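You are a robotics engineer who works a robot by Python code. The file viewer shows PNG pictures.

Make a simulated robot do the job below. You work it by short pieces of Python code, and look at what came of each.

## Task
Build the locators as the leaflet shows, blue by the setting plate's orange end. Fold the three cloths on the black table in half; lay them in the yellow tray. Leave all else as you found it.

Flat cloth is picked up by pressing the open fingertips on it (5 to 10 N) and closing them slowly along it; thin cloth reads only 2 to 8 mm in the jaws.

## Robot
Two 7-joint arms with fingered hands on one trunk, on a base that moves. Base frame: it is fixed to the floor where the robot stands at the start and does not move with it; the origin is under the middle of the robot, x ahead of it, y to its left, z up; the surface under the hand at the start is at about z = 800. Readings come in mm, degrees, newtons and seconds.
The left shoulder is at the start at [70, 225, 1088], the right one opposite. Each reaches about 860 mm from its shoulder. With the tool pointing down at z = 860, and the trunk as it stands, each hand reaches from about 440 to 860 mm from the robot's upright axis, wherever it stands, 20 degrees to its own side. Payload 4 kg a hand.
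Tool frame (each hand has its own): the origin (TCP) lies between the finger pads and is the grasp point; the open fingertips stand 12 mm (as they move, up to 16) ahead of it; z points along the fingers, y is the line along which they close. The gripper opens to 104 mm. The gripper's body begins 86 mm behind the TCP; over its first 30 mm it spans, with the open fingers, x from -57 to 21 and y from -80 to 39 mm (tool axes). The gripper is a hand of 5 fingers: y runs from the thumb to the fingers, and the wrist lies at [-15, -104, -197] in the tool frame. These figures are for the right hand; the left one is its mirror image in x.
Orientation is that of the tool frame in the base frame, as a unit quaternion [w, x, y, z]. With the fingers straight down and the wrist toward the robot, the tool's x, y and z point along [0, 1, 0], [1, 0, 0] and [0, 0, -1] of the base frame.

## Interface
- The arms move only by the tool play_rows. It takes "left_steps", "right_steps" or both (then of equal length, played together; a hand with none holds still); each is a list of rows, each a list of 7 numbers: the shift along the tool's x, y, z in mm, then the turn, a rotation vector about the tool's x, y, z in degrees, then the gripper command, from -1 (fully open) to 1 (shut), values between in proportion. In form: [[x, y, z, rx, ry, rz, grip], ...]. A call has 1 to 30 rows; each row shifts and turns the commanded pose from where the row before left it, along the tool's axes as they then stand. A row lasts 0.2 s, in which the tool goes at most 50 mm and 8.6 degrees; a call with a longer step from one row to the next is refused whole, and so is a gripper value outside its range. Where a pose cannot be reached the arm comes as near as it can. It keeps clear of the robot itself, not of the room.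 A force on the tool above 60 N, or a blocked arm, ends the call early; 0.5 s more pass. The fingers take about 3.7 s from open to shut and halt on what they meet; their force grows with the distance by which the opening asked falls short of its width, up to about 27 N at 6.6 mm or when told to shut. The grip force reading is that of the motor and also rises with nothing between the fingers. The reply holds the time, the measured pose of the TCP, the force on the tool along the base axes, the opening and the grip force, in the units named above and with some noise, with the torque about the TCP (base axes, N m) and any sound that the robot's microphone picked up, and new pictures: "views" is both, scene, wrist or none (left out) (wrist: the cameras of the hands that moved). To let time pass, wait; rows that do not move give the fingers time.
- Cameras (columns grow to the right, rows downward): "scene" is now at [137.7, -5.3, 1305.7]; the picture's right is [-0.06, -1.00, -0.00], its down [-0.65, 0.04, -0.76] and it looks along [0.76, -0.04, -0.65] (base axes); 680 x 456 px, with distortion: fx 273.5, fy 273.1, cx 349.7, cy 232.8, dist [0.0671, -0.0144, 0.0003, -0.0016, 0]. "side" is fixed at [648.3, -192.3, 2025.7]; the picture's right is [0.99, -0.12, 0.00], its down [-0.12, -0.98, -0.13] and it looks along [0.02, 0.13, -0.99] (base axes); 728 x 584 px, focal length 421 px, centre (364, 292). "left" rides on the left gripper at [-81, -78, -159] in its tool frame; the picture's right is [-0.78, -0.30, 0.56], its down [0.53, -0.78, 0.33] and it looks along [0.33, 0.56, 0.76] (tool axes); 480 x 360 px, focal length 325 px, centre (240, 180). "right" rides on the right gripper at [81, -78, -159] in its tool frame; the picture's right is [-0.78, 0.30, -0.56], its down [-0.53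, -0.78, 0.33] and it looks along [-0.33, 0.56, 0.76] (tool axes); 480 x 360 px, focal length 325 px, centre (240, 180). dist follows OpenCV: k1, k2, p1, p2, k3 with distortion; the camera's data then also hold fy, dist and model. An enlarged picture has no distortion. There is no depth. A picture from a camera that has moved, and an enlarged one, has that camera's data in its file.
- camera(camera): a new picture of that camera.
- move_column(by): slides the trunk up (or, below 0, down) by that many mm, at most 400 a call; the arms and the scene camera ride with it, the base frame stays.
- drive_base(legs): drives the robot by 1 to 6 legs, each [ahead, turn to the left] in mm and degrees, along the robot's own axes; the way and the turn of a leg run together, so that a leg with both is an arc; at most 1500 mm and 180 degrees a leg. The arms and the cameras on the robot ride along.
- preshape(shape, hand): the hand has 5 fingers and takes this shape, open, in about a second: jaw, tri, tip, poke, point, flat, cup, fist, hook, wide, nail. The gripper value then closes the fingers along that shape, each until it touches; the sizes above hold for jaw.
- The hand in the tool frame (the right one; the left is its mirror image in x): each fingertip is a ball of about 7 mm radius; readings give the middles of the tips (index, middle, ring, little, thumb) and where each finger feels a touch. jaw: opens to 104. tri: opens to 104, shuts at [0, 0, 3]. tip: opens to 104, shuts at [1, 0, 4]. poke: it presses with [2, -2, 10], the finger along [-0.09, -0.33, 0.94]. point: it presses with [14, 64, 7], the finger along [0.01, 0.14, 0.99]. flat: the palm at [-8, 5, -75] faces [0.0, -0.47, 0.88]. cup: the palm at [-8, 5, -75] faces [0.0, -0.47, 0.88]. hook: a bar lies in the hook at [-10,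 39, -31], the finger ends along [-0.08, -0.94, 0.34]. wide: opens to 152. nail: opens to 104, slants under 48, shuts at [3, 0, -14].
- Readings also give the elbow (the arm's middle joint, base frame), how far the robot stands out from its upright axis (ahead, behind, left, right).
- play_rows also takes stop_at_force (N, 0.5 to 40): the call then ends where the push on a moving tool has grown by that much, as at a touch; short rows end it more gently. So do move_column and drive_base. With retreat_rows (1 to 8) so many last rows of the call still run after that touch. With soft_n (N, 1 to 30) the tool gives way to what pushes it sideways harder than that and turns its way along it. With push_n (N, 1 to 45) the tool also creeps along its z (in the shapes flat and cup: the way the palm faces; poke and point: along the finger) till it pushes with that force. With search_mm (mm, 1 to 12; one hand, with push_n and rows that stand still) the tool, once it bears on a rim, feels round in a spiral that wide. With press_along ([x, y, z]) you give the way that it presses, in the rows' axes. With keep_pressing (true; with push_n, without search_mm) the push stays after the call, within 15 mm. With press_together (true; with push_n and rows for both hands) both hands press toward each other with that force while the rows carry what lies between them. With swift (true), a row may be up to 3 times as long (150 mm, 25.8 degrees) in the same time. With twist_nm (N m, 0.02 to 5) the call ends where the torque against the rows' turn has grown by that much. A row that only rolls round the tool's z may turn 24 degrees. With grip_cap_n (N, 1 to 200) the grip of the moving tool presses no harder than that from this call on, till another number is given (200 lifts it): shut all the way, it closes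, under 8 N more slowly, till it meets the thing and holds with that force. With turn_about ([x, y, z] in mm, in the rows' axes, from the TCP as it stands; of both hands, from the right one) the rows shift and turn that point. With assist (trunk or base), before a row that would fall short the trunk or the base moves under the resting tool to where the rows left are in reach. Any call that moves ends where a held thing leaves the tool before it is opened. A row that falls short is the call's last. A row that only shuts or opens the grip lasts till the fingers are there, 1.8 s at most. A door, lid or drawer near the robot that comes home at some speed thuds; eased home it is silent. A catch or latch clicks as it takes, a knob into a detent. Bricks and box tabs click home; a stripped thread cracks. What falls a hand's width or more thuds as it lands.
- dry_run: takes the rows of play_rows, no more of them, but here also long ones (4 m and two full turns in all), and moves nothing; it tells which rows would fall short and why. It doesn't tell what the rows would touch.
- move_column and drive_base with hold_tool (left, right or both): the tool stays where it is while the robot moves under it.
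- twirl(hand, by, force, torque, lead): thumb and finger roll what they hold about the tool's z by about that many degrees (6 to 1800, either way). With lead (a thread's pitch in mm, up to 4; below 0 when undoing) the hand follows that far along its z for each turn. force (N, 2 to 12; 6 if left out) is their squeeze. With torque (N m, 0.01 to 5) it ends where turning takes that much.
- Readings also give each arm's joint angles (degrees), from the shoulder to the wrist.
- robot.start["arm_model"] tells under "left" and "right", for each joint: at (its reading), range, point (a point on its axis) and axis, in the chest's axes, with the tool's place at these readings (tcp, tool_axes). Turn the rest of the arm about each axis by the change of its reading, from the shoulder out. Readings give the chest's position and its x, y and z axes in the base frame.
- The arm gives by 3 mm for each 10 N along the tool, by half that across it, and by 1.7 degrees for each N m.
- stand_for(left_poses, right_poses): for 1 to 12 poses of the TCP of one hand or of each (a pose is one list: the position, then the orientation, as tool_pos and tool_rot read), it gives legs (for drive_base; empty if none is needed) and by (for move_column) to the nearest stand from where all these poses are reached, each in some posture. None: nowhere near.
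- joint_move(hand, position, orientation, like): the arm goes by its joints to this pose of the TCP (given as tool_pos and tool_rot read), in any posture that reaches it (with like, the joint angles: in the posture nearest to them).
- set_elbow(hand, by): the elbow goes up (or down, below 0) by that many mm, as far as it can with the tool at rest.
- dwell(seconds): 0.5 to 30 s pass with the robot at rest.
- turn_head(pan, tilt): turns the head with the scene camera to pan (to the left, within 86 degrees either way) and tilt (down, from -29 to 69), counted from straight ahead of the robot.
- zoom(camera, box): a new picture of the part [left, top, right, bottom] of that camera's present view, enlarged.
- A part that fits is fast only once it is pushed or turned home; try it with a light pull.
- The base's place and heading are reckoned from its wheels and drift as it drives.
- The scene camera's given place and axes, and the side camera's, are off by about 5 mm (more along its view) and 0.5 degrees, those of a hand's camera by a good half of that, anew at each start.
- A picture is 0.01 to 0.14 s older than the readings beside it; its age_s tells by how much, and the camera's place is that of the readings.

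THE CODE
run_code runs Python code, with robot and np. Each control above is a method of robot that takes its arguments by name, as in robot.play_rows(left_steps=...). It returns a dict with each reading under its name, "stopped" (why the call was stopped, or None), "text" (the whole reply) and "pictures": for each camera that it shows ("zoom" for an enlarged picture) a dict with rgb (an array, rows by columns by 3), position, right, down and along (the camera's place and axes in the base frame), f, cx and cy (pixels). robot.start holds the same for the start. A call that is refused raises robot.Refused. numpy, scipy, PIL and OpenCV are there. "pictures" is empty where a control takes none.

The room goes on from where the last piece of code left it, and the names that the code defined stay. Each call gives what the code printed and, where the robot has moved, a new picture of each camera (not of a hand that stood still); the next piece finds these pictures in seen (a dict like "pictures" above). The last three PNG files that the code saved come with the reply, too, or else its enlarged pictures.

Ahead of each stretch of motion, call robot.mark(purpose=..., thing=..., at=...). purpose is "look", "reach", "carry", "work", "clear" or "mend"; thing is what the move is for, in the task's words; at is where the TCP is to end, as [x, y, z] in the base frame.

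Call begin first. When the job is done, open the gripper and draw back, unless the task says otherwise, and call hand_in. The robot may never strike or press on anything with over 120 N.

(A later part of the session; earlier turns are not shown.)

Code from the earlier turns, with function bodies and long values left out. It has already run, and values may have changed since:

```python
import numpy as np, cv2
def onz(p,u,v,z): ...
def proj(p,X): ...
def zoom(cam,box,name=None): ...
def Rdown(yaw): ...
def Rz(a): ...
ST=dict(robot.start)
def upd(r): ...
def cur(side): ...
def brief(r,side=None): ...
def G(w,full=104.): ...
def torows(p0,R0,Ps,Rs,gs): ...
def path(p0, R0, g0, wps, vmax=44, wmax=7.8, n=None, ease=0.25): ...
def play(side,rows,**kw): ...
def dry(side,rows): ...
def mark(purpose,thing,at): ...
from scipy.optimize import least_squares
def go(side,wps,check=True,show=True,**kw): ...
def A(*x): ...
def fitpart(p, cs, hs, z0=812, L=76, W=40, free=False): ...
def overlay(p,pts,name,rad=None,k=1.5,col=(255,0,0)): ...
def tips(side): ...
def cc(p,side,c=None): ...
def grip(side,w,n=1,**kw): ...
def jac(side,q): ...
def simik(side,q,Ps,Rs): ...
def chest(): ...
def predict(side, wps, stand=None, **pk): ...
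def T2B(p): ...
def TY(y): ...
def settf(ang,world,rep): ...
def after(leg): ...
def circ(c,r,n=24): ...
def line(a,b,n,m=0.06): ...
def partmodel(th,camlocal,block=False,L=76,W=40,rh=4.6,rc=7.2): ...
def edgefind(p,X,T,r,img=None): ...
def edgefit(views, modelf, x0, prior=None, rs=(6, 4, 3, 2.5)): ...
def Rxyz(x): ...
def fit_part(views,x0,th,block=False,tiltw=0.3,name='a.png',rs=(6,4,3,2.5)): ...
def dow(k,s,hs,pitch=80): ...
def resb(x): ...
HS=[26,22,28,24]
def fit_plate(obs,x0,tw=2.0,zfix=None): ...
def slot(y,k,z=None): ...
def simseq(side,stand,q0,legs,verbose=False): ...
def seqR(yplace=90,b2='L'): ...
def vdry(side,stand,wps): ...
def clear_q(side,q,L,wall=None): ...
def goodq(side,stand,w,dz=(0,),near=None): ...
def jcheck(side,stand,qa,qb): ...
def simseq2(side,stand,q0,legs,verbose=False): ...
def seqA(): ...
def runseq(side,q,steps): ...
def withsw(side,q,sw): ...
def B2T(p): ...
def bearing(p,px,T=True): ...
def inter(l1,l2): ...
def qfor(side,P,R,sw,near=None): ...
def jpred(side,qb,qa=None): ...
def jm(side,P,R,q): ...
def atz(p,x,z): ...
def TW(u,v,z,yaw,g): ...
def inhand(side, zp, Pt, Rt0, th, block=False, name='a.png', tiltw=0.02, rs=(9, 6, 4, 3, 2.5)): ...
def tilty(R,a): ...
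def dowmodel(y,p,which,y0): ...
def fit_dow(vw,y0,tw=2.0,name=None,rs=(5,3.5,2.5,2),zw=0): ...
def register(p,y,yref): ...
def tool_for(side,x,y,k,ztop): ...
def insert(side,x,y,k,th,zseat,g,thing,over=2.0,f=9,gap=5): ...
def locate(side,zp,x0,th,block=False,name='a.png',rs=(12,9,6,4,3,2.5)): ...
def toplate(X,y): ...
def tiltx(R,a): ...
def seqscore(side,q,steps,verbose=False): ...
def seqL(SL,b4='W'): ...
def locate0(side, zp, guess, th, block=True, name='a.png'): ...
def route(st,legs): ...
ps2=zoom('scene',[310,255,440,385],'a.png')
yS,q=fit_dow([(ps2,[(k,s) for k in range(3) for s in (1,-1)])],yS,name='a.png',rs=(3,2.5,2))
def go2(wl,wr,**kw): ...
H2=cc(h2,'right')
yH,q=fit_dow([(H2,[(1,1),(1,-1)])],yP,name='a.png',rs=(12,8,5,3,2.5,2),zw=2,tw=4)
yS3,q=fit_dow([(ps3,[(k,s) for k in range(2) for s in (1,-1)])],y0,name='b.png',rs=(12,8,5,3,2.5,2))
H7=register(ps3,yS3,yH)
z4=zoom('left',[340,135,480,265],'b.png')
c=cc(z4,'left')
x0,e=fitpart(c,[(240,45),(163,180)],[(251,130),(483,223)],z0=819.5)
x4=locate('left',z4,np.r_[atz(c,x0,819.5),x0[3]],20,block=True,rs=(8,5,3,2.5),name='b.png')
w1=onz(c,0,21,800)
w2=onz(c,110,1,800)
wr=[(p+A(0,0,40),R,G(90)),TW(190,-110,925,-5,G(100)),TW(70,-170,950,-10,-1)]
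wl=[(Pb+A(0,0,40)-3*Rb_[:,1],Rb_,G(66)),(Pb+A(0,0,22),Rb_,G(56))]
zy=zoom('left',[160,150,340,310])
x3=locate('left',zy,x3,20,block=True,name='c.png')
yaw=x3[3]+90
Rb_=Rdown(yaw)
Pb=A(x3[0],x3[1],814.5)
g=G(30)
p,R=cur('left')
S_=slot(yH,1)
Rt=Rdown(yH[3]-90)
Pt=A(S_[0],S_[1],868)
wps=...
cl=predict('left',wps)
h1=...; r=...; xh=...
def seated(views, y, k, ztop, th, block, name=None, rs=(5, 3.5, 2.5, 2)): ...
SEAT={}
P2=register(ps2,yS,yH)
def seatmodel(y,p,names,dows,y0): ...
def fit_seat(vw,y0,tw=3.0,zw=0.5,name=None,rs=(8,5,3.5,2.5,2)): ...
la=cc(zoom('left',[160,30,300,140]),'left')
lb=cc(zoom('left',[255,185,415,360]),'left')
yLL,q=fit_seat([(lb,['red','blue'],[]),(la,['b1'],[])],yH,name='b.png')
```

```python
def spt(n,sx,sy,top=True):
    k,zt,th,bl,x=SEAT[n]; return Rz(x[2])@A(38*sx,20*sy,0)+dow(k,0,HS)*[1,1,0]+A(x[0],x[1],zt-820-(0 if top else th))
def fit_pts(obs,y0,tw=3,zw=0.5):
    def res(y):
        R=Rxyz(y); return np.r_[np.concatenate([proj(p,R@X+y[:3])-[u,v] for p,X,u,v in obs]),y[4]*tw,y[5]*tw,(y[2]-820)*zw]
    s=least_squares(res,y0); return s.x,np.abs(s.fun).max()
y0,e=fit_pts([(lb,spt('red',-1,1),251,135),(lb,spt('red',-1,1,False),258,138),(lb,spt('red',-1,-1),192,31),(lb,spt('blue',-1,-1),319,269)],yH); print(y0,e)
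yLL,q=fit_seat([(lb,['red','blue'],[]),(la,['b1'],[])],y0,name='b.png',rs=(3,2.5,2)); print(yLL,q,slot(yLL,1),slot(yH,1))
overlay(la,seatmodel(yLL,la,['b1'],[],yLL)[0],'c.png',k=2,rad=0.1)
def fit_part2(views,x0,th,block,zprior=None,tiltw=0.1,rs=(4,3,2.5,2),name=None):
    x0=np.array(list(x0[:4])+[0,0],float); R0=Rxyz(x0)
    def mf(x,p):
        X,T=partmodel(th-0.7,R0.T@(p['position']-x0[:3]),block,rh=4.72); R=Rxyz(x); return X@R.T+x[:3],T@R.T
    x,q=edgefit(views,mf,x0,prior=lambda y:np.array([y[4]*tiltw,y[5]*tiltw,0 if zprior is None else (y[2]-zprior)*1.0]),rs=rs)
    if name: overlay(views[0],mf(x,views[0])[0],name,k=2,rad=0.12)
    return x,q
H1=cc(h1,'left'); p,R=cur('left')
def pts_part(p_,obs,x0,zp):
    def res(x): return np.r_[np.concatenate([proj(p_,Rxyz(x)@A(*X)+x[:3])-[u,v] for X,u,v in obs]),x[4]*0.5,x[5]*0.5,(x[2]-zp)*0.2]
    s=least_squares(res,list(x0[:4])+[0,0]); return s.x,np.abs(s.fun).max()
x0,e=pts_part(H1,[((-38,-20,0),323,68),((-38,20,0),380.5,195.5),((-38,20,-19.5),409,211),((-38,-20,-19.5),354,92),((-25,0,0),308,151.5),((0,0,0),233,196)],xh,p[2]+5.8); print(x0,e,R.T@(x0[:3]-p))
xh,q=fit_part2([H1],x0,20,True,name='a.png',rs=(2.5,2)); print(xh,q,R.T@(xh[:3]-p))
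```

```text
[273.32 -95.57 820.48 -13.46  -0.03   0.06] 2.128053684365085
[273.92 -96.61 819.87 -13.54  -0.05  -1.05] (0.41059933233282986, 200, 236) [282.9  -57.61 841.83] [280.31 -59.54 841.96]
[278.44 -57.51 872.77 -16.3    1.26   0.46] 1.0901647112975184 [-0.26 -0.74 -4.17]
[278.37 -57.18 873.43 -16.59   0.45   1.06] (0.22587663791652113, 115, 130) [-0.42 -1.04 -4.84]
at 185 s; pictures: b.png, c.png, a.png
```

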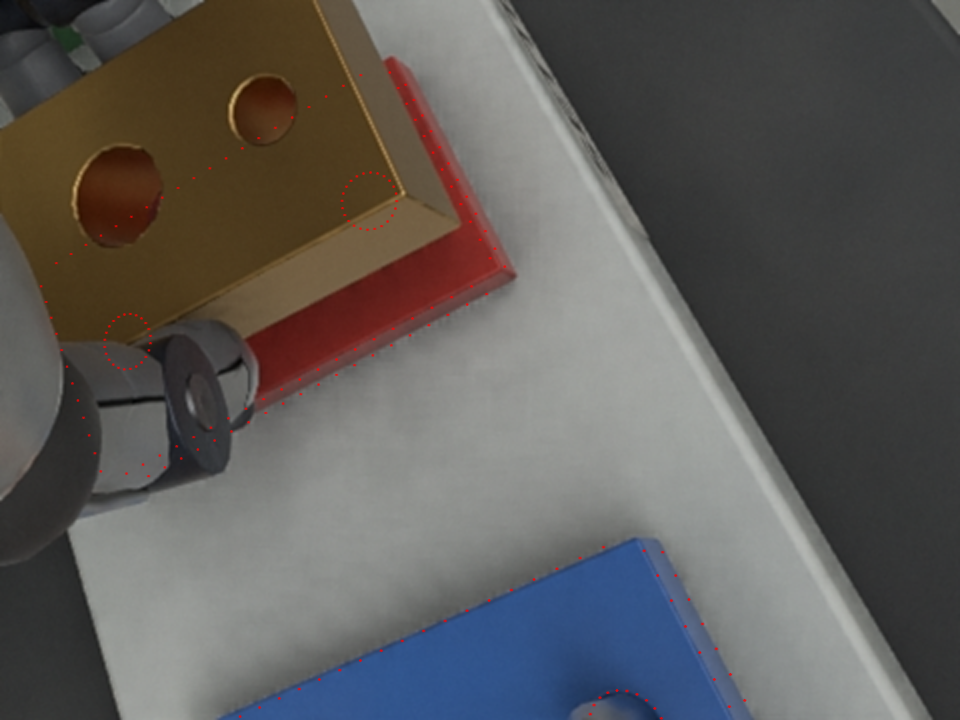

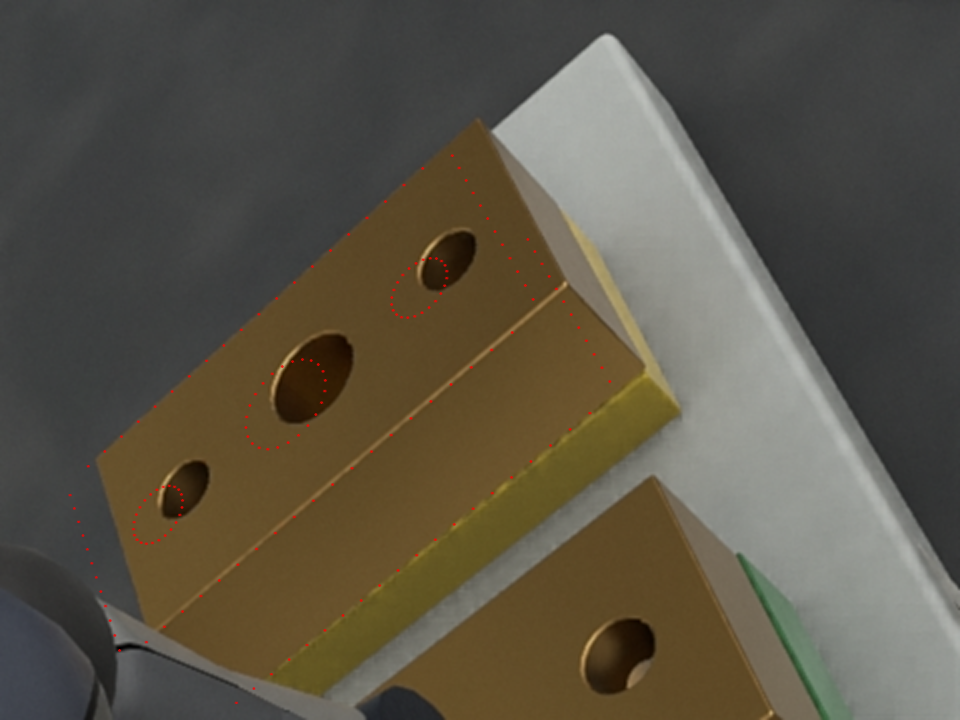

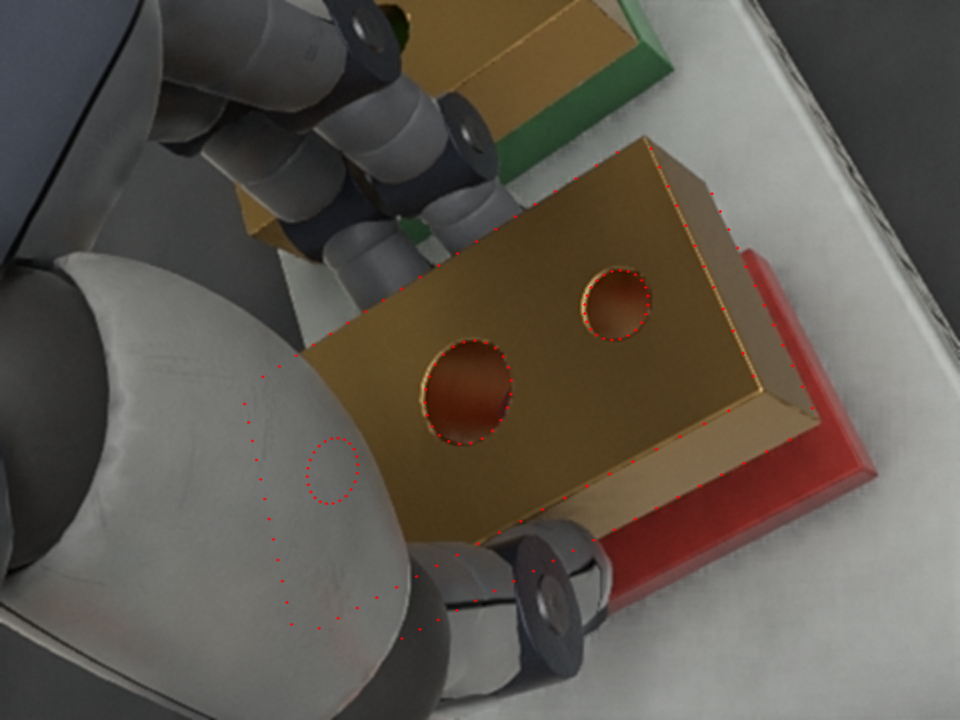

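```python
def sh(n,x): 
    k,zt,th,bl,xx=SEAT[n]; return Rz(xx[2])@A(x,0,0)+dow(k,0,HS)*[1,1,0]+A(xx[0],xx[1],zt-820-0.3)
y0,e=fit_pts([(lb,spt('red',-1,1),251,135),(lb,spt('red',-1,1,False),258,138),(lb,spt('red',-1,-1),192,31),(lb,spt('blue',-1,-1),319,269),
 (la,sh('b1',-25),223,130),(la,sh('b1',0),156,188.5),(la,sh('b1',25),92,244.5),(la,spt('b1',-1,-1),239.5,59.5),(la,spt('b1',-1,1),283,142.5),(la,spt('b1',1,-1),48,230)],yH); print(y0,e,slot(y0,1))
yLL,q=fit_seat([(lb,['red','blue'],[]),(la,['b1'],[])],y0,name='b.png',rs=(3,2.5,2)); print(yLL,q,slot(yLL,1),slot(yH,1))
ps4=zoom('scene',[330,245,420,320]); H7=register(ps4,yS3,yLL)
xj,q=fit_part2([H7,H1],xh,20,True,name='a.png',rs=(5,3,2.5,2)); print(xj,q,R.T@(xj[:3]-p))
print(slot(yLL,1)-xh[:3],slot(yLL,1)-xj[:3],yLL[3]-xh[3],yLL[3]-xj[3])
```

```text
[271.3  -96.05 820.26 -14.99   0.24  -0.13] 3.8585401764907488 [281.57 -57.49 842.43]
[271.11 -96.12 820.31 -15.01   0.22  -0.04] (0.2460060677595919, 290, 302) [281.44 -57.56 842.46] [280.31 -59.54 841.96]
[278.24 -57.04 873.84 -16.36   1.17   0.62] (0.2734021227873057, 241, 262) [-0.58 -1.14 -5.24]
[  3.07  -0.38 -30.97] [  3.19  -0.52 -31.38] 1.5792266623932978 1.3431894403124058
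at 185 s; pictures: b.png, a.png
```

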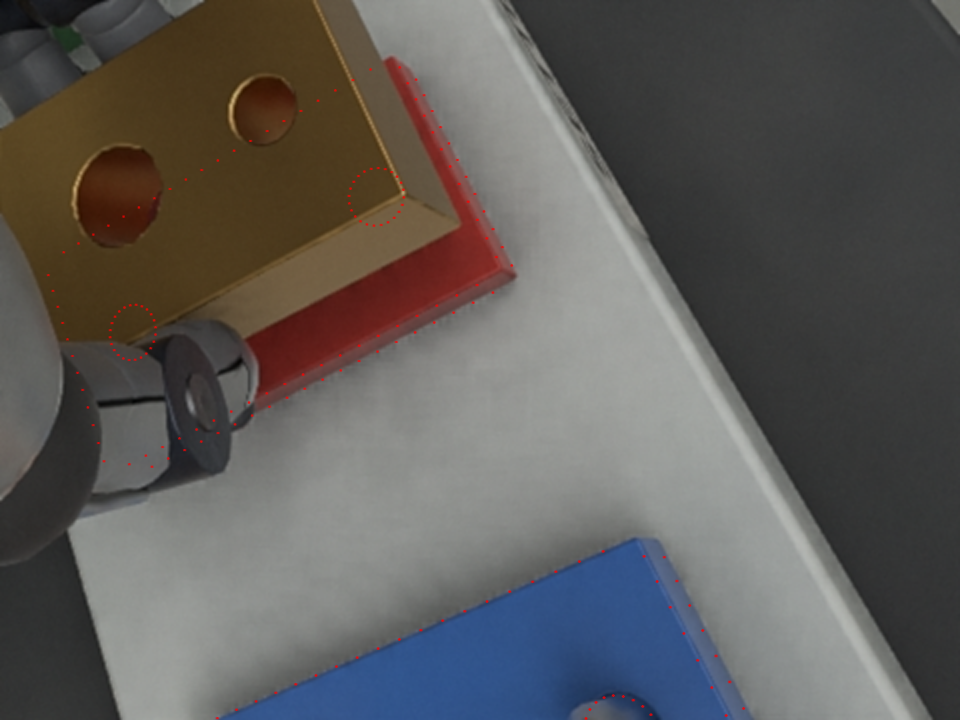

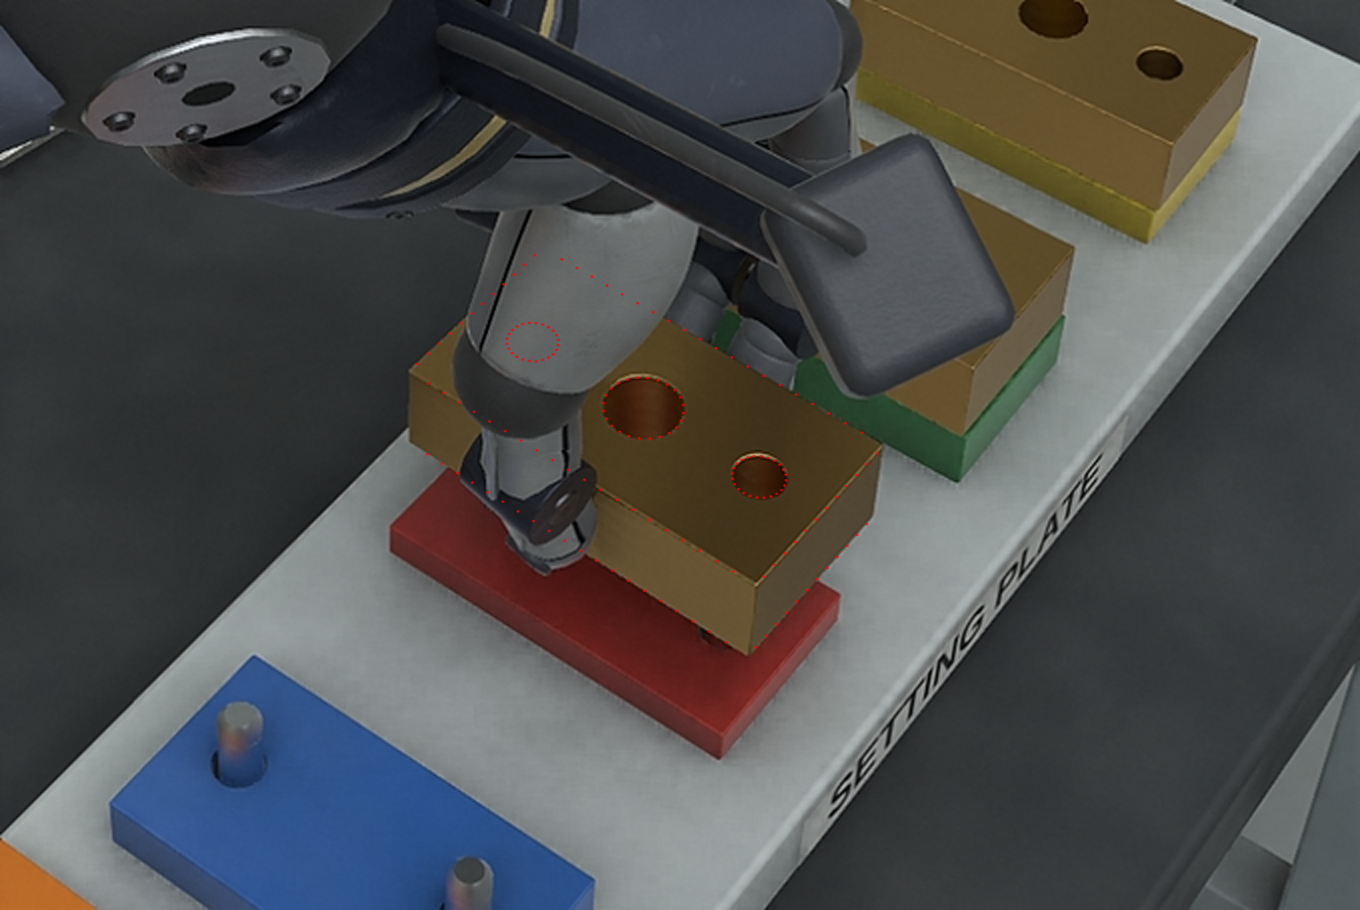

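```python
xm=(xh+xj)/2
r=insert('left',xm,yLL,1,20,828,G(30),'brown block',over=3,f=11,gap=3)
h1=zoom('left',[160,140,340,310],'a.png'); h7=zoom('scene',[330,245,420,320],'b.png')
```

```text
8 rows
stopped: None t 187.1
left [281.5 -59.3 842.2] yaw -103.2 z [ 0.   -0.02 -1.  ] F [-2.9, -1.8, -0.1] w 33.7 f 14.9 q [73.4, 18.2, -84.1, 98.2, 49.1, -63.9, 43.4] el [549.0, 250.0, 1028.0]
seat expected [281.71 -58.83 842.99] got [-0.21 -0.47 -0.79] [[-7.9, 20.4, 3.9], [9.1, 19.7, 4.0], None, None, [0.0, -19.8, 2.5]]
at 187 s; pictures: scene, left, side, a.png, b.png
```

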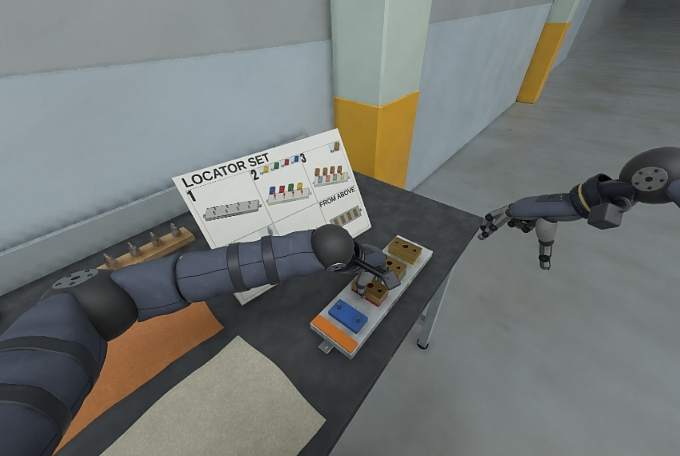

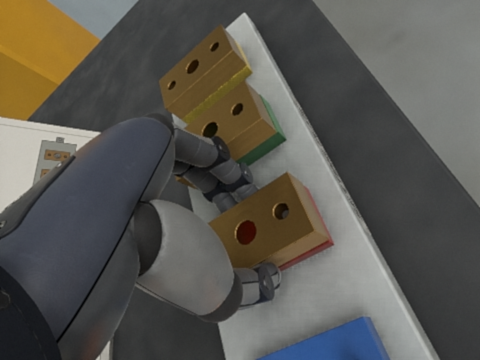

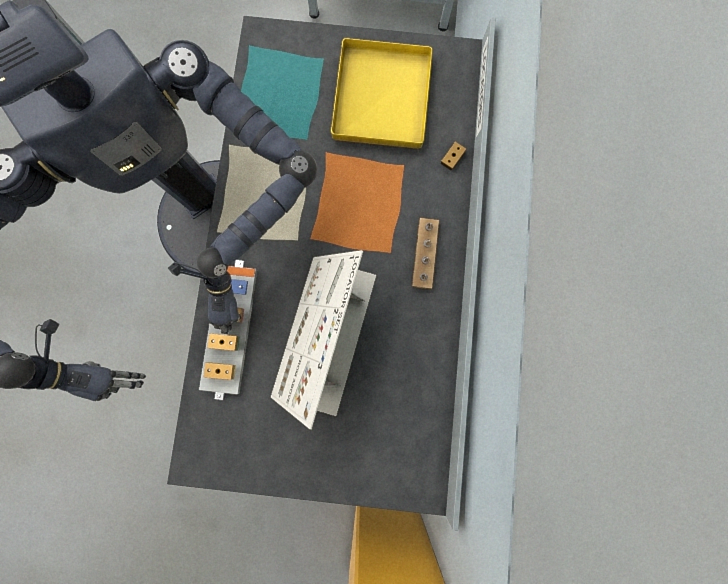

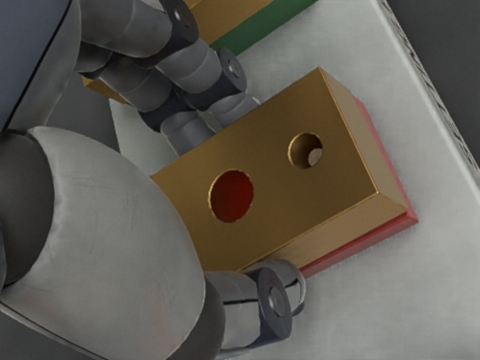

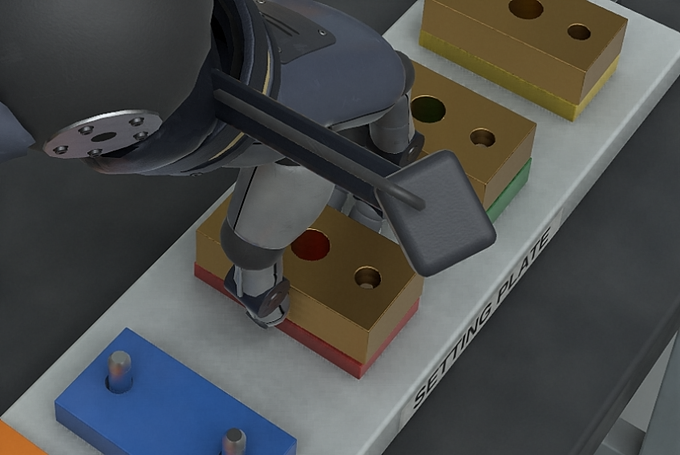

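```python
p,R=cur('left')
mark('clear','brown block',p+A(0,0,45))
r=play('left',[[0,0,-0.5,0,0,0,G(49)]])
Rb_=Rdown(x4[3]+90); Pb=A(x4[0],x4[1],814.5)-3*Rb_[:,0]-1.5*Rb_[:,1]; g=G(52)
wps=[(p+A(0,0,42),R,g),TW(400,200,915,-72,g),TW(565,340,925,-50,g),TW(790,540,895,-32,g),(Pb+A(0,0,32)-8*Rb_[:,1],Rb_,g)]
cl=predict('left',wps); predict('left',wps+[(Pb,Rb_,g)])
mark('reach','brown block',Pb)
r=go('left',wps)
zy=zoom('left',[170,150,350,310]); x4=locate('left',zy,x4,20,block=True,name='a.png'); zs_=zoom('side',[410,100,500,175],'b.png')
ps5=zoom('scene',[315,225,435,345],'c.png')
```

```text
rows 26 hand clr 39 arm clr 171 jointmargin 13 err 0 elbowz 1038 q [ 69.  78. -77.  47. 103. -45. -18.] el [ 655.  555. 1090.]
rows 27 hand clr 39 arm clr 171 jointmargin 13 err 0 elbowz 1038 q [ 66.  74. -77.  41. 107. -43. -22.] el [ 658.  535. 1076.]
26 rows
stopped: None t 195.8
left [991.  328.1 848.9] yaw -44.1 z [ 0. -0. -1.] F [-2.1, -2.9, -0.8] w 50.8 f 0.2 q [70.8, 78.4, -79.6, 48.2, 103.2, -45.1, -17.2] el [655.0, 558.0, 1092.0]
fit [1000.93  325.6   820.85 -134.08   -0.21    0.07    4.56   18.95] (0.02064480180635768, 163, 165) -> [1001.81  325.57  819.5 ]
at 196 s; pictures: scene, left, side, a.png, b.png, c.png
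```

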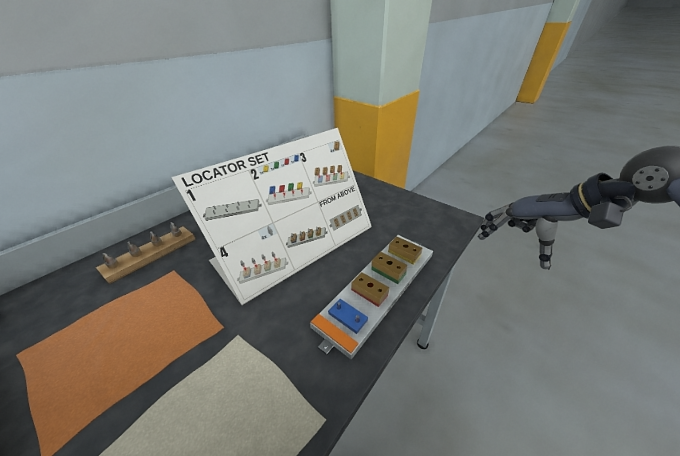

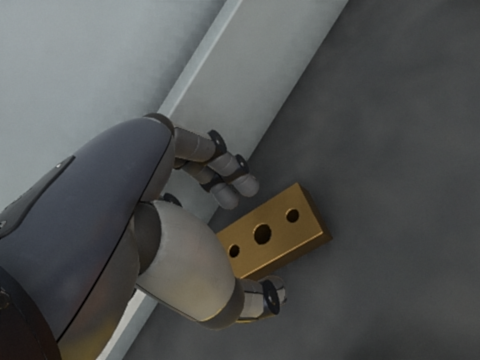

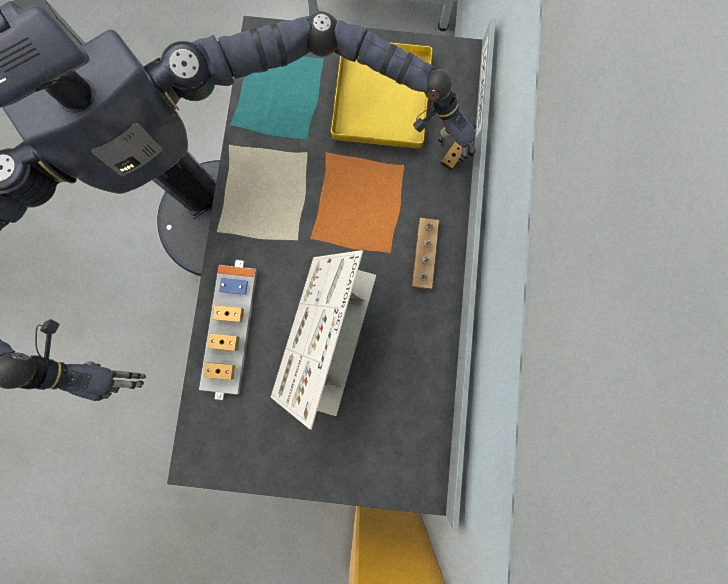

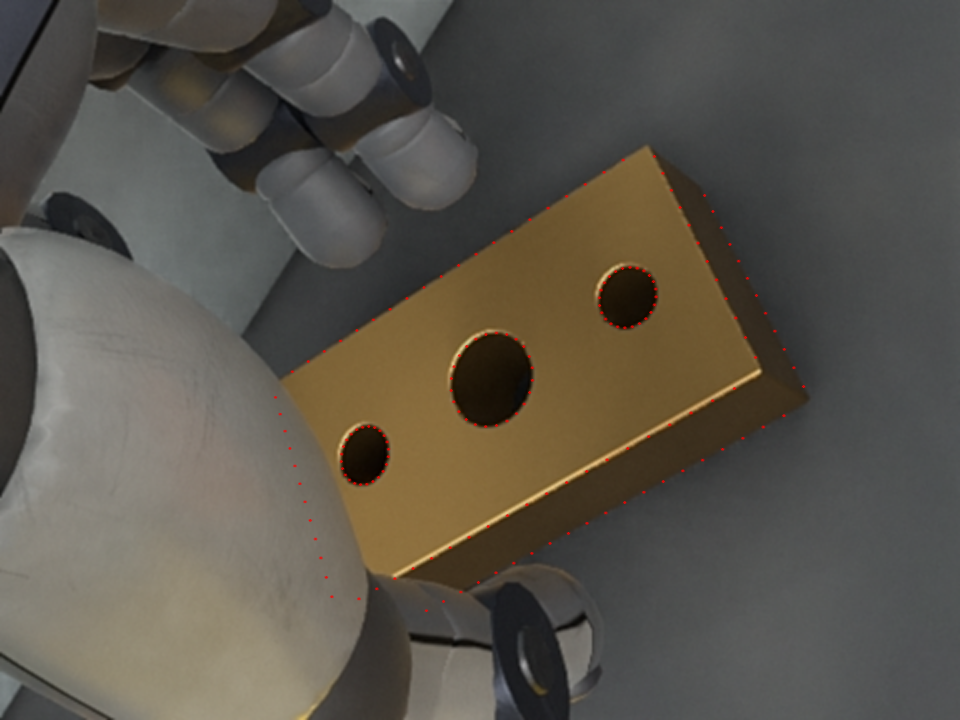

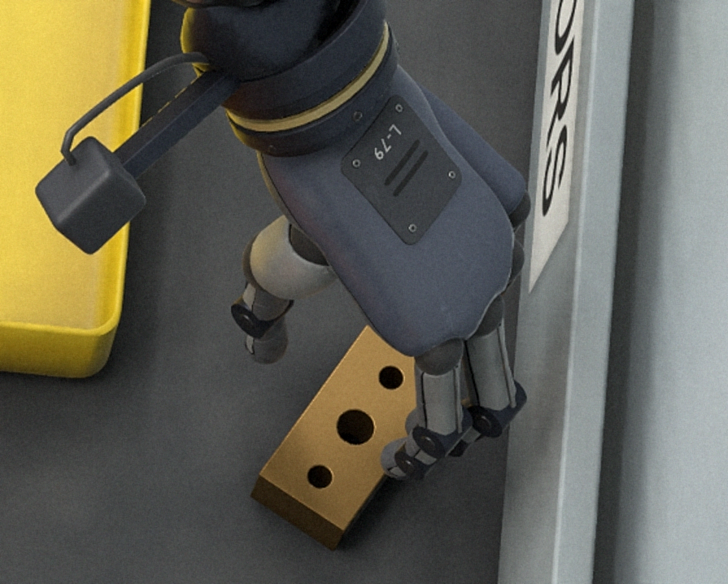

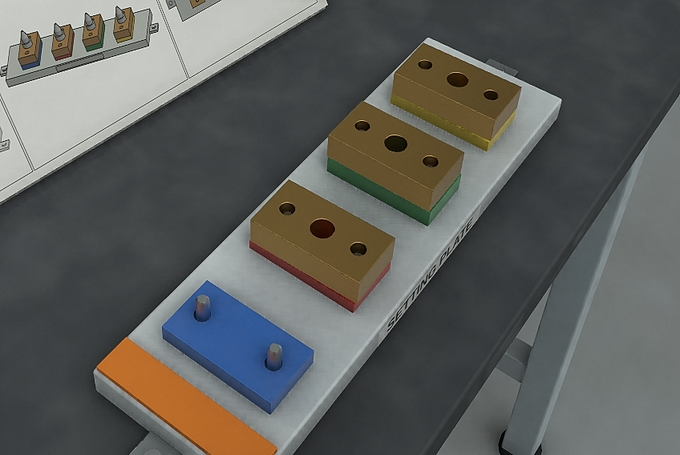

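```python
Rb_=Rdown(x4[3]+90); Pb=A(x4[0]-0.4,x4[1],814.5)-3*Rb_[:,0]-1.5*Rb_[:,1]
r=go('left',[(Pb+A(0,0,17),Rb_,G(51)),(Pb,Rb_,G(51))],vmax=5,stop_at_force=7)
if not r['stopped']:
    r=grip('left',29,2); brief(r,'left'); print(r.get('left_touch'))
    zy=zoom('left',[160,140,340,310]); p,R=cur('left'); xg0,q=fit_part2([cc(zy,'left')],np.r_[x4[:2],820.3,x4[3]],20,True,tiltw=1,rs=(6,4,3,2),name='b.png'); IH=R.T@(xg0[:3]-p); print(xg0,q,IH)
    g=G(29); S_=slot(yLL,0); Rt=Rdown(yLL[3]-90); Pt=A(S_[0],S_[1],870)-Rt@(IH*[1,1,0])
    wps=[(p+A(-2,0,25),R,g),TW(825,545,885,-31,g),TW(570,345,925,-50,g),TW(410,215,915,-72,g),(Pt+A(0,0,12)-22*Rt[:,1],Rt,g),(Pt,Rt,g)]
    cl=predict('left',wps)
    if ST['left_finger_force']>10 and cl[:,:2].min()>30:
        mark('carry','brown block',Pt)
        r=go('left',wps); print(r.get('left_touch'))
        h1=zoom('left',[160,140,340,310]); p,R=cur('left'); H1=cc(h1,'left')
        xh,q=fit_part2([H1],np.r_[p+R@IH,yLL[3]],20,True,name='a.png',rs=(5,3,2.5,2)); print(xh,q,R.T@(xh[:3]-p))
```

```text
9 rows
stopped: None t 198.0
left [999.1 324.7 814.6] yaw -44.1 z [ 0.01 -0.   -1.  ] F [-0.6, -1.9, -1.3] w 50.8 f 0.0 q [66.1, 73.9, -78.1, 40.9, 108.1, -42.3, -22.9] el [658.0, 536.0, 1076.0]
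stopped: None t 199.3
left [999.5 324.3 814.4] yaw -44.1 z [ 0.01 -0.   -1.  ] F [0.6, -2.9, -1.6] w 32.6 f 18.9 q [66.1, 73.9, -78.1, 40.8, 108.1, -42.3, -22.8] el [658.0, 536.0, 1076.0]
[[-8.0, 22.7, 4.5], [8.4, 23.4, 3.2], None, None, [0.1, -17.7, 2.4]]
[1001.72  325.5   819.93 -134.19    0.06    0.04] (0.043277806809515026, 123, 125) [ 2.41  0.79 -5.52]
rows 21 hand clr 41 arm clr 196 jointmargin 13 err 0 elbowz 1047 q [ 76.  30. -84. 117.  52. -68.  48.] el [ 596.  295. 1047.]
21 rows
stopped: None t 204.2
left [300.   20.6 871.6] yaw -105.1 z [-0.01  0.   -1.  ] F [-3.2, -2.5, -4.2] w 33.2 f 17.7 q [75.3, 29.7, -83.1, 116.7, 52.3, -68.6, 47.2] el [595.0, 296.0, 1045.0]
[[-8.3, 20.9, 4.3], [8.5, 19.7, 4.1], None, None, [-1.1, -19.3, 2.7]]
[303.32  19.7  875.81 -15.37   0.85   2.92] (0.3027658951320274, 112, 124) [ 3.41  0.   -4.23]
at 204 s; pictures: scene, left, side, b.png, a.png
```

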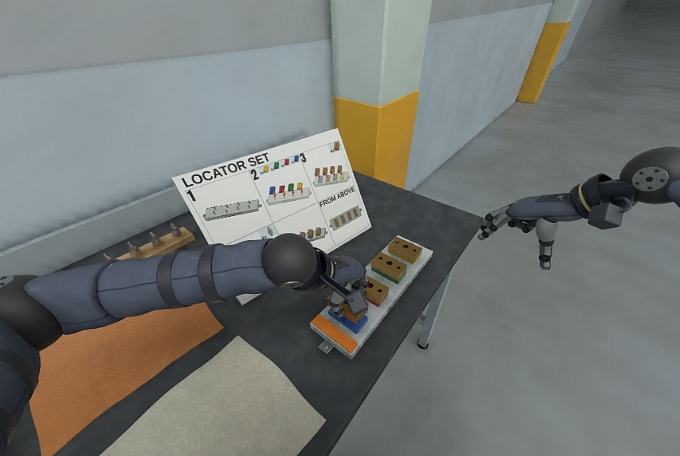

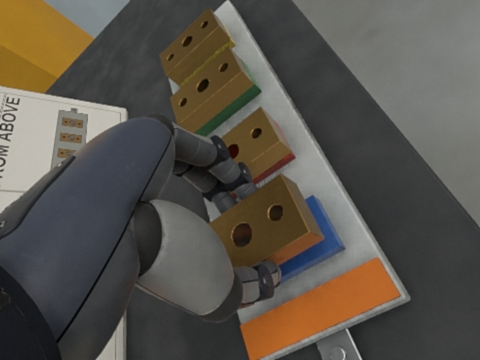

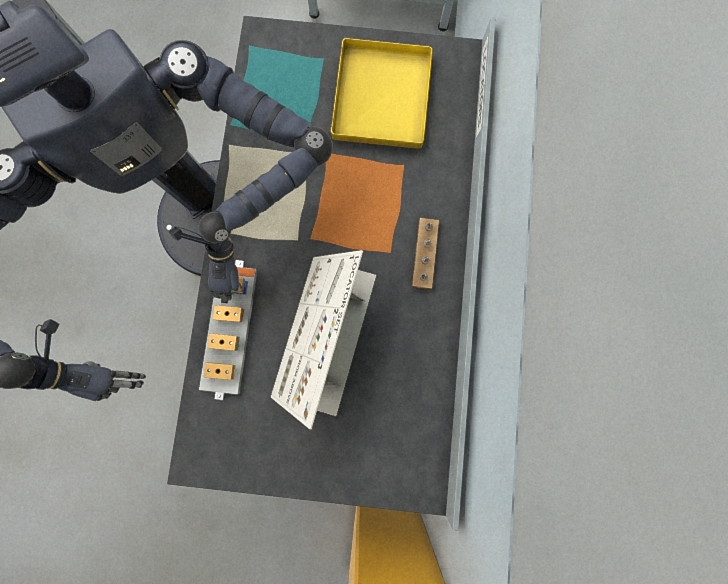

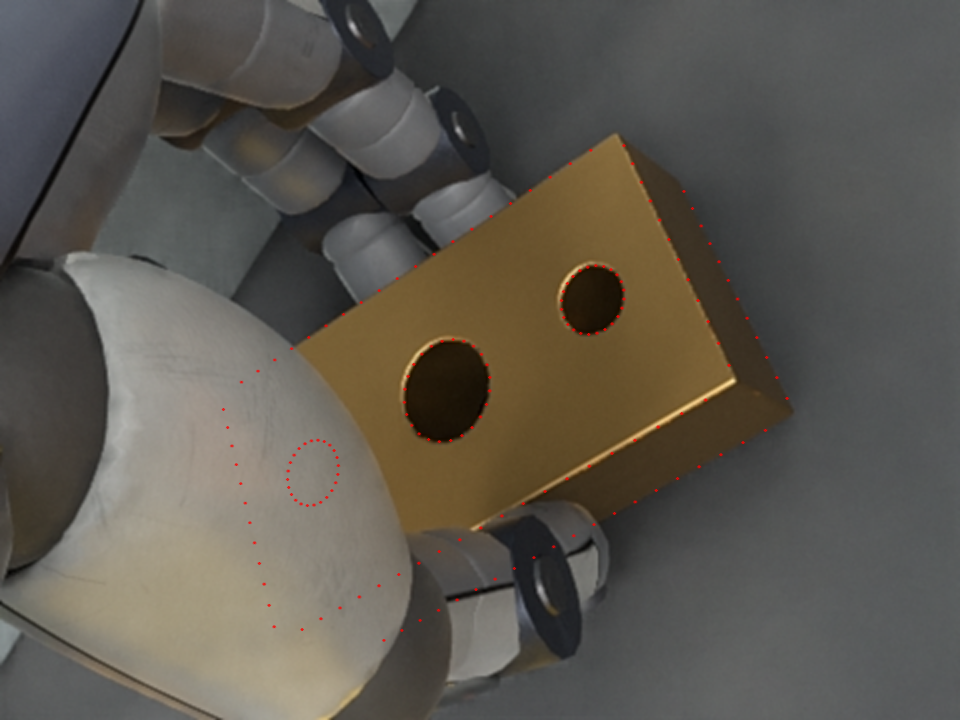

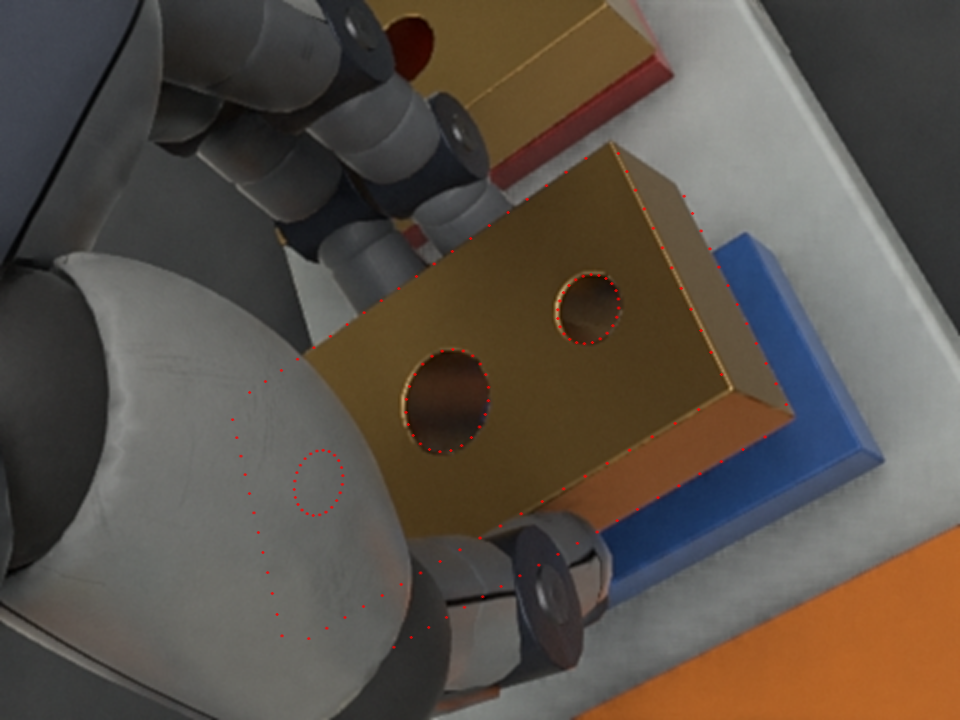

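```python
P5=register(ps5,yS3,yH)
for n,k,zt in (('b3',1,848),('b2',2,854),('b1',3,850)):
    x,q=seated([P5],yH,k,zt,20,True); print(n,x,q); SEAT[n]=(k,zt,20,True,x)
la=cc(zoom('left',[150,10,310,190]),'left'); lb=cc(zoom('left',[255,170,395,290]),'left')
yL0,q=fit_seat([(la,['b3','b2'],[]),(lb,['blue'],[])],yLL,name='b.png',rs=(6,4,3,2.5,2)); print(yL0,q,slot(yL0,0),slot(yLL,0))
overlay(lb,seatmodel(yL0,lb,['blue'],[],yL0)[0],'c.png',k=2,rad=0.1)
ps4=zoom('scene',[305,275,395,350]); H7=register(ps4,yS3,yL0)
xj,q=fit_part2([H7,H1],xh,20,True,name='a.png',rs=(5,3,2.5,2),tiltw=0.03); print(xj,q,R.T@(xj[:3]-p))
print(slot(yL0,0)-xh[:3],slot(yL0,0)-xj[:3],yL0[3]-xh[3],yL0[3]-xj[3])
```

```text
b3 [ 0.26 -0.16  1.39] (0.23131166870885864, 155, 168)
b2 [ 0.13 -0.04  0.34] (0.241024670725271, 163, 168)
b1 [ 0.44 -0.07  1.1 ] (0.26173804709520954, 156, 168)
[270.54 -96.04 821.12 -14.86  -0.12   0.02] (0.24576307078965473, 375, 390) [301.34  19.99 846.87] [302.15  19.69 846.77]
[303.2   20.26 876.38 -15.17   0.16   2.72] (0.25580337954799326, 213, 242) [ 3.15 -0.51 -4.8 ]
[ -1.98   0.29 -28.95] [ -1.87  -0.27 -29.51] 0.510964607854179 0.3030143830505878
at 204 s; pictures: b.png, c.png, a.png
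```

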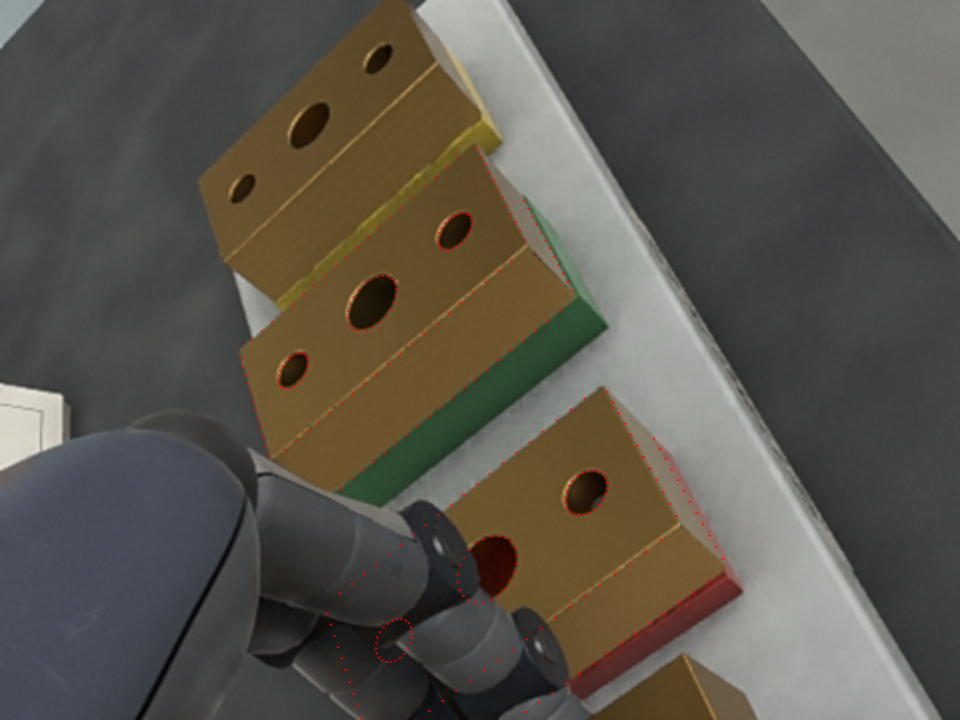

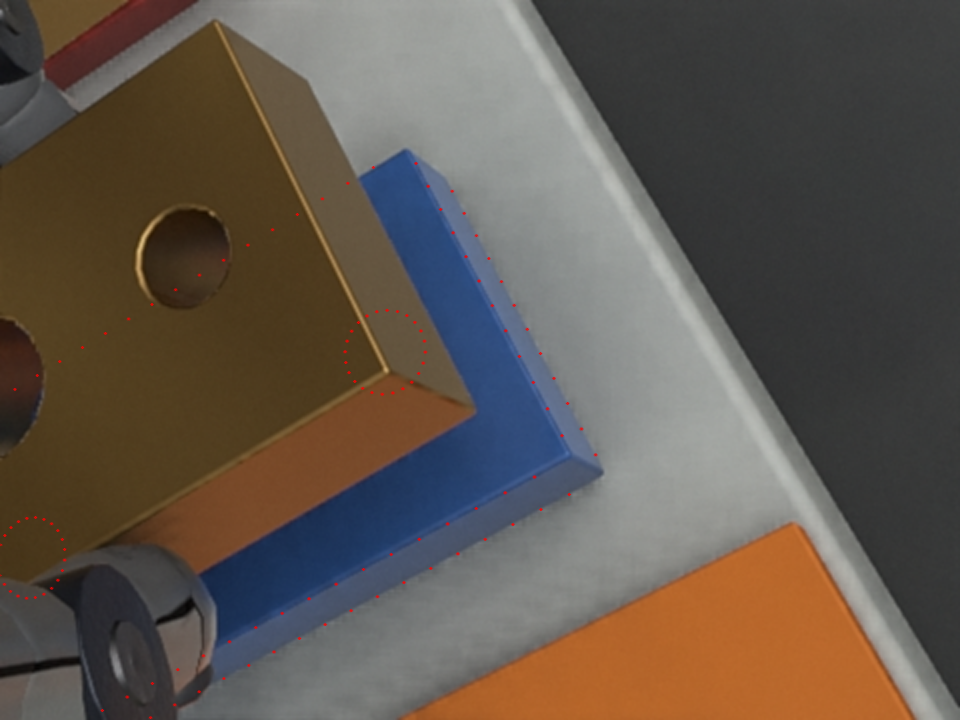

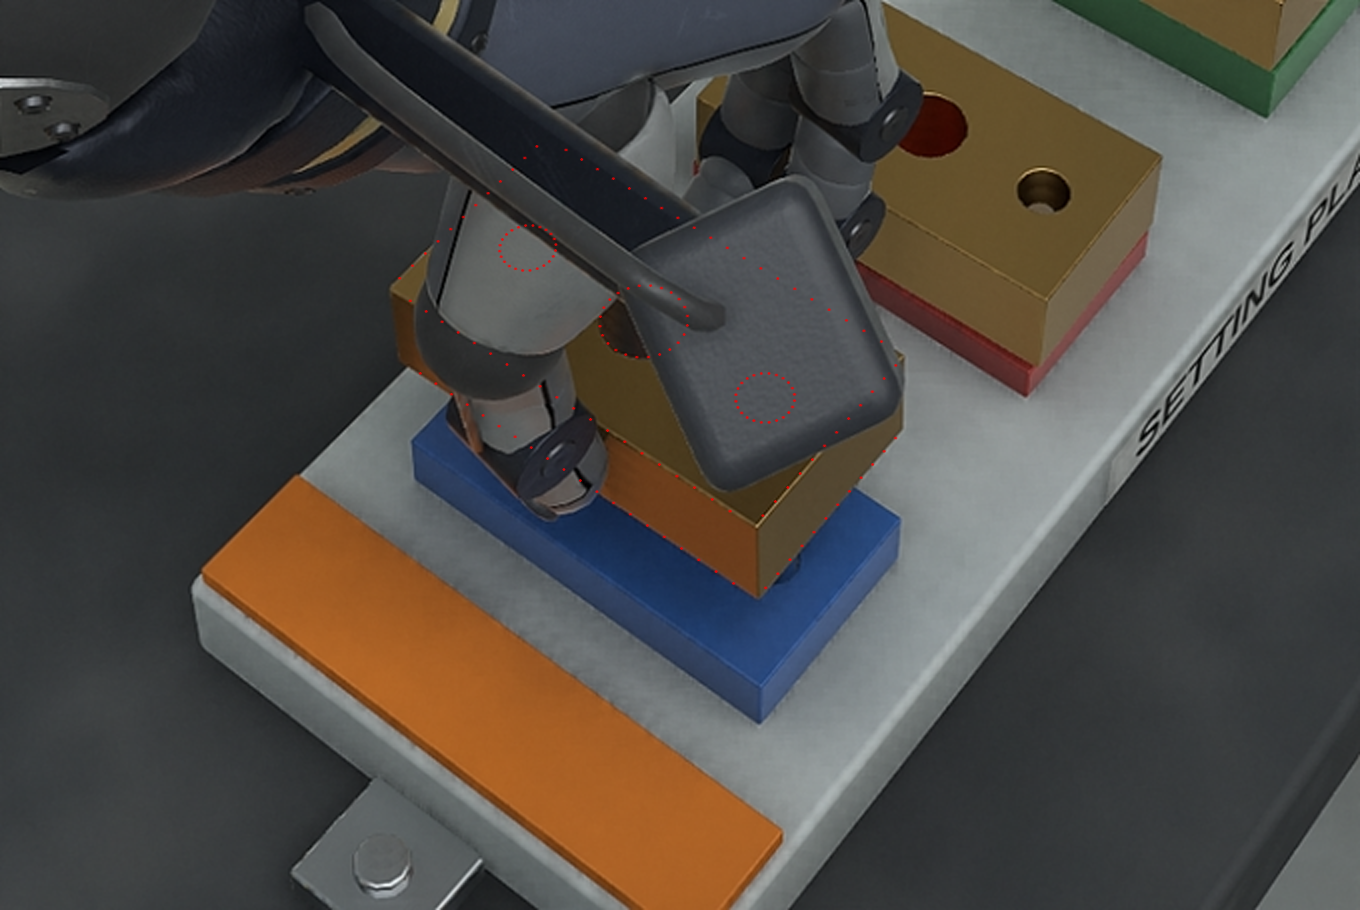

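```python
import inspect
r=insert('left',(xh+xj)/2,yL0,0,20,832,G(29),'brown block',over=3,f=11,gap=3)
print(r['text'][:1200])
```

```text
8 rows
stopped: None t 206.2
left [298.   20.1 846.7] yaw -104.6 z [ 0.04 -0.02 -1.  ] F [-2.7, -3.3, -1.1] w 34.1 f 19.4 q [72.9, 28.5, -85.5, 116.7, 45.7, -68.9, 49.2] el [590.0, 294.0, 1031.0]
seat expected [298.28  20.49 847.35] got [-0.28 -0.39 -0.65] [[-7.9, 20.6, 4.7], [9.1, 21.1, 4.6], None, None, [0.8, -19.1, 2.9]]
time_s: 206.2
left_tool_pos: [298.0, 20.1, 846.7]
left_tool_rot: [0.007, 0.992, -0.127, 0.019]
left_wrist_force: [-2.7, -3.3, -1.1]
left_ft_torque: [0.3, -0.35, 0.0]
left_gripper_width: 34.1
left_finger_force: 19.4
left_shape: tri
left_fingertips: [[-7.5, 25.5, 3.3], [8.9, 24.7, 3.9], [24.3, -4.1, -65.4], [37.4, -4.5, -70.9], [0.0, -23.8, 2.5]]
left_touch: [[-7.9, 20.6, 4.7], [9.1, 21.1, 4.6], -, -, [0.8, -19.1, 2.9]]
left_joint angles: [72.9, 28.5, -85.5, 116.7, 45.7, -68.9, 49.2]
left_elbow: [590.0, 294.0, 1031.0]
right_tool_pos: [28.2, -182.4, 950.3]
right_tool_rot: [0.001, 0.842, 0.539, -0.001]
right_wrist_force: [-0.1, -1.1, 0.4]
right_ft_torque: [0.36, -0.05, 0.1]
right_gripper_width: 101.4
right_finger_force: 0.2
right_shape: tri
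right_fingertips: [[8.3, 57.7, 3.1], [-8.4, 58.4, 4.5], [-24.2, -6.8, -55.4], [-35.6, -8.1, -61.9], [-0.4, -58.9, 1.9]]
right_joint angles: [93.7, 77.4, -89.0, 102.9, 100.4, -58.2, -14.7]
right_elbow: [-307.0, 51.0, 1124.0]
left joints allow a turn about the tool's z of: [210.0, -120.0]
trunk travel left (down, up): [-613.0, 327.0]
robot x, y, heading: [103.9, 441.7, -62.5]
stands out: [590.0, 270.0, 430.0, 610.0]
chest position: [101.5, 442.9, 1117
at 206 s; pictures: scene, left, side
```

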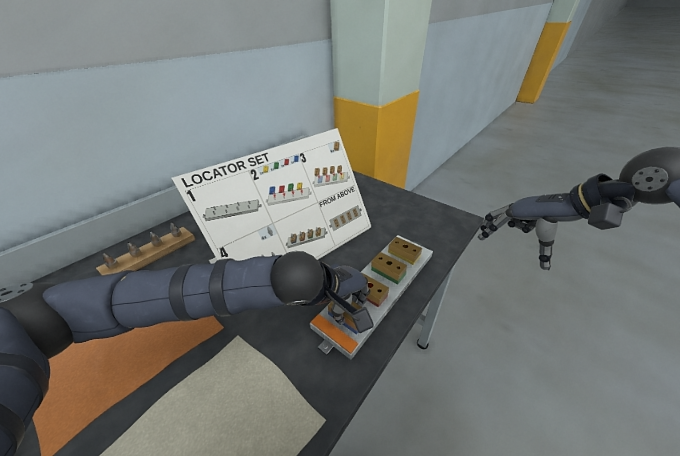

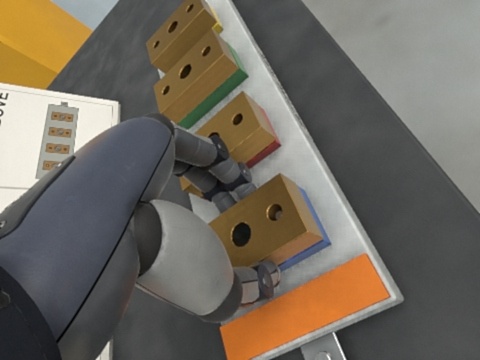

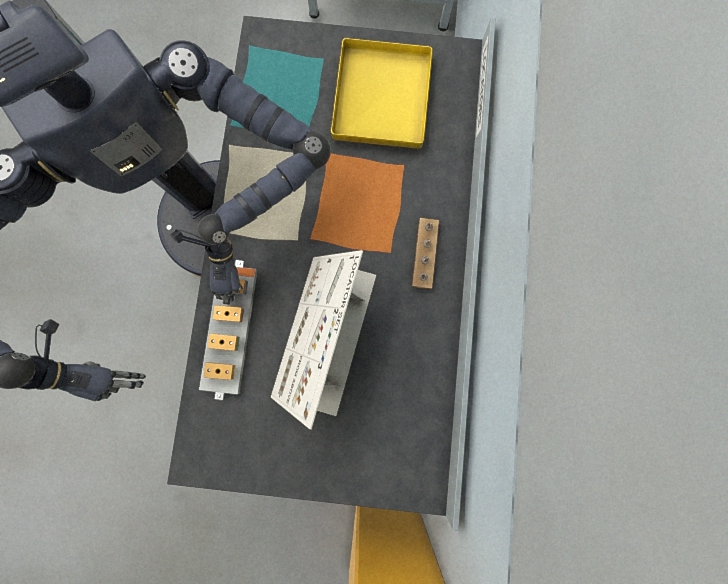

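```python
z=zoom('left',[180,140,380,320],'z1.png')
```

```text
at 206 s; pictures: z1.png
```

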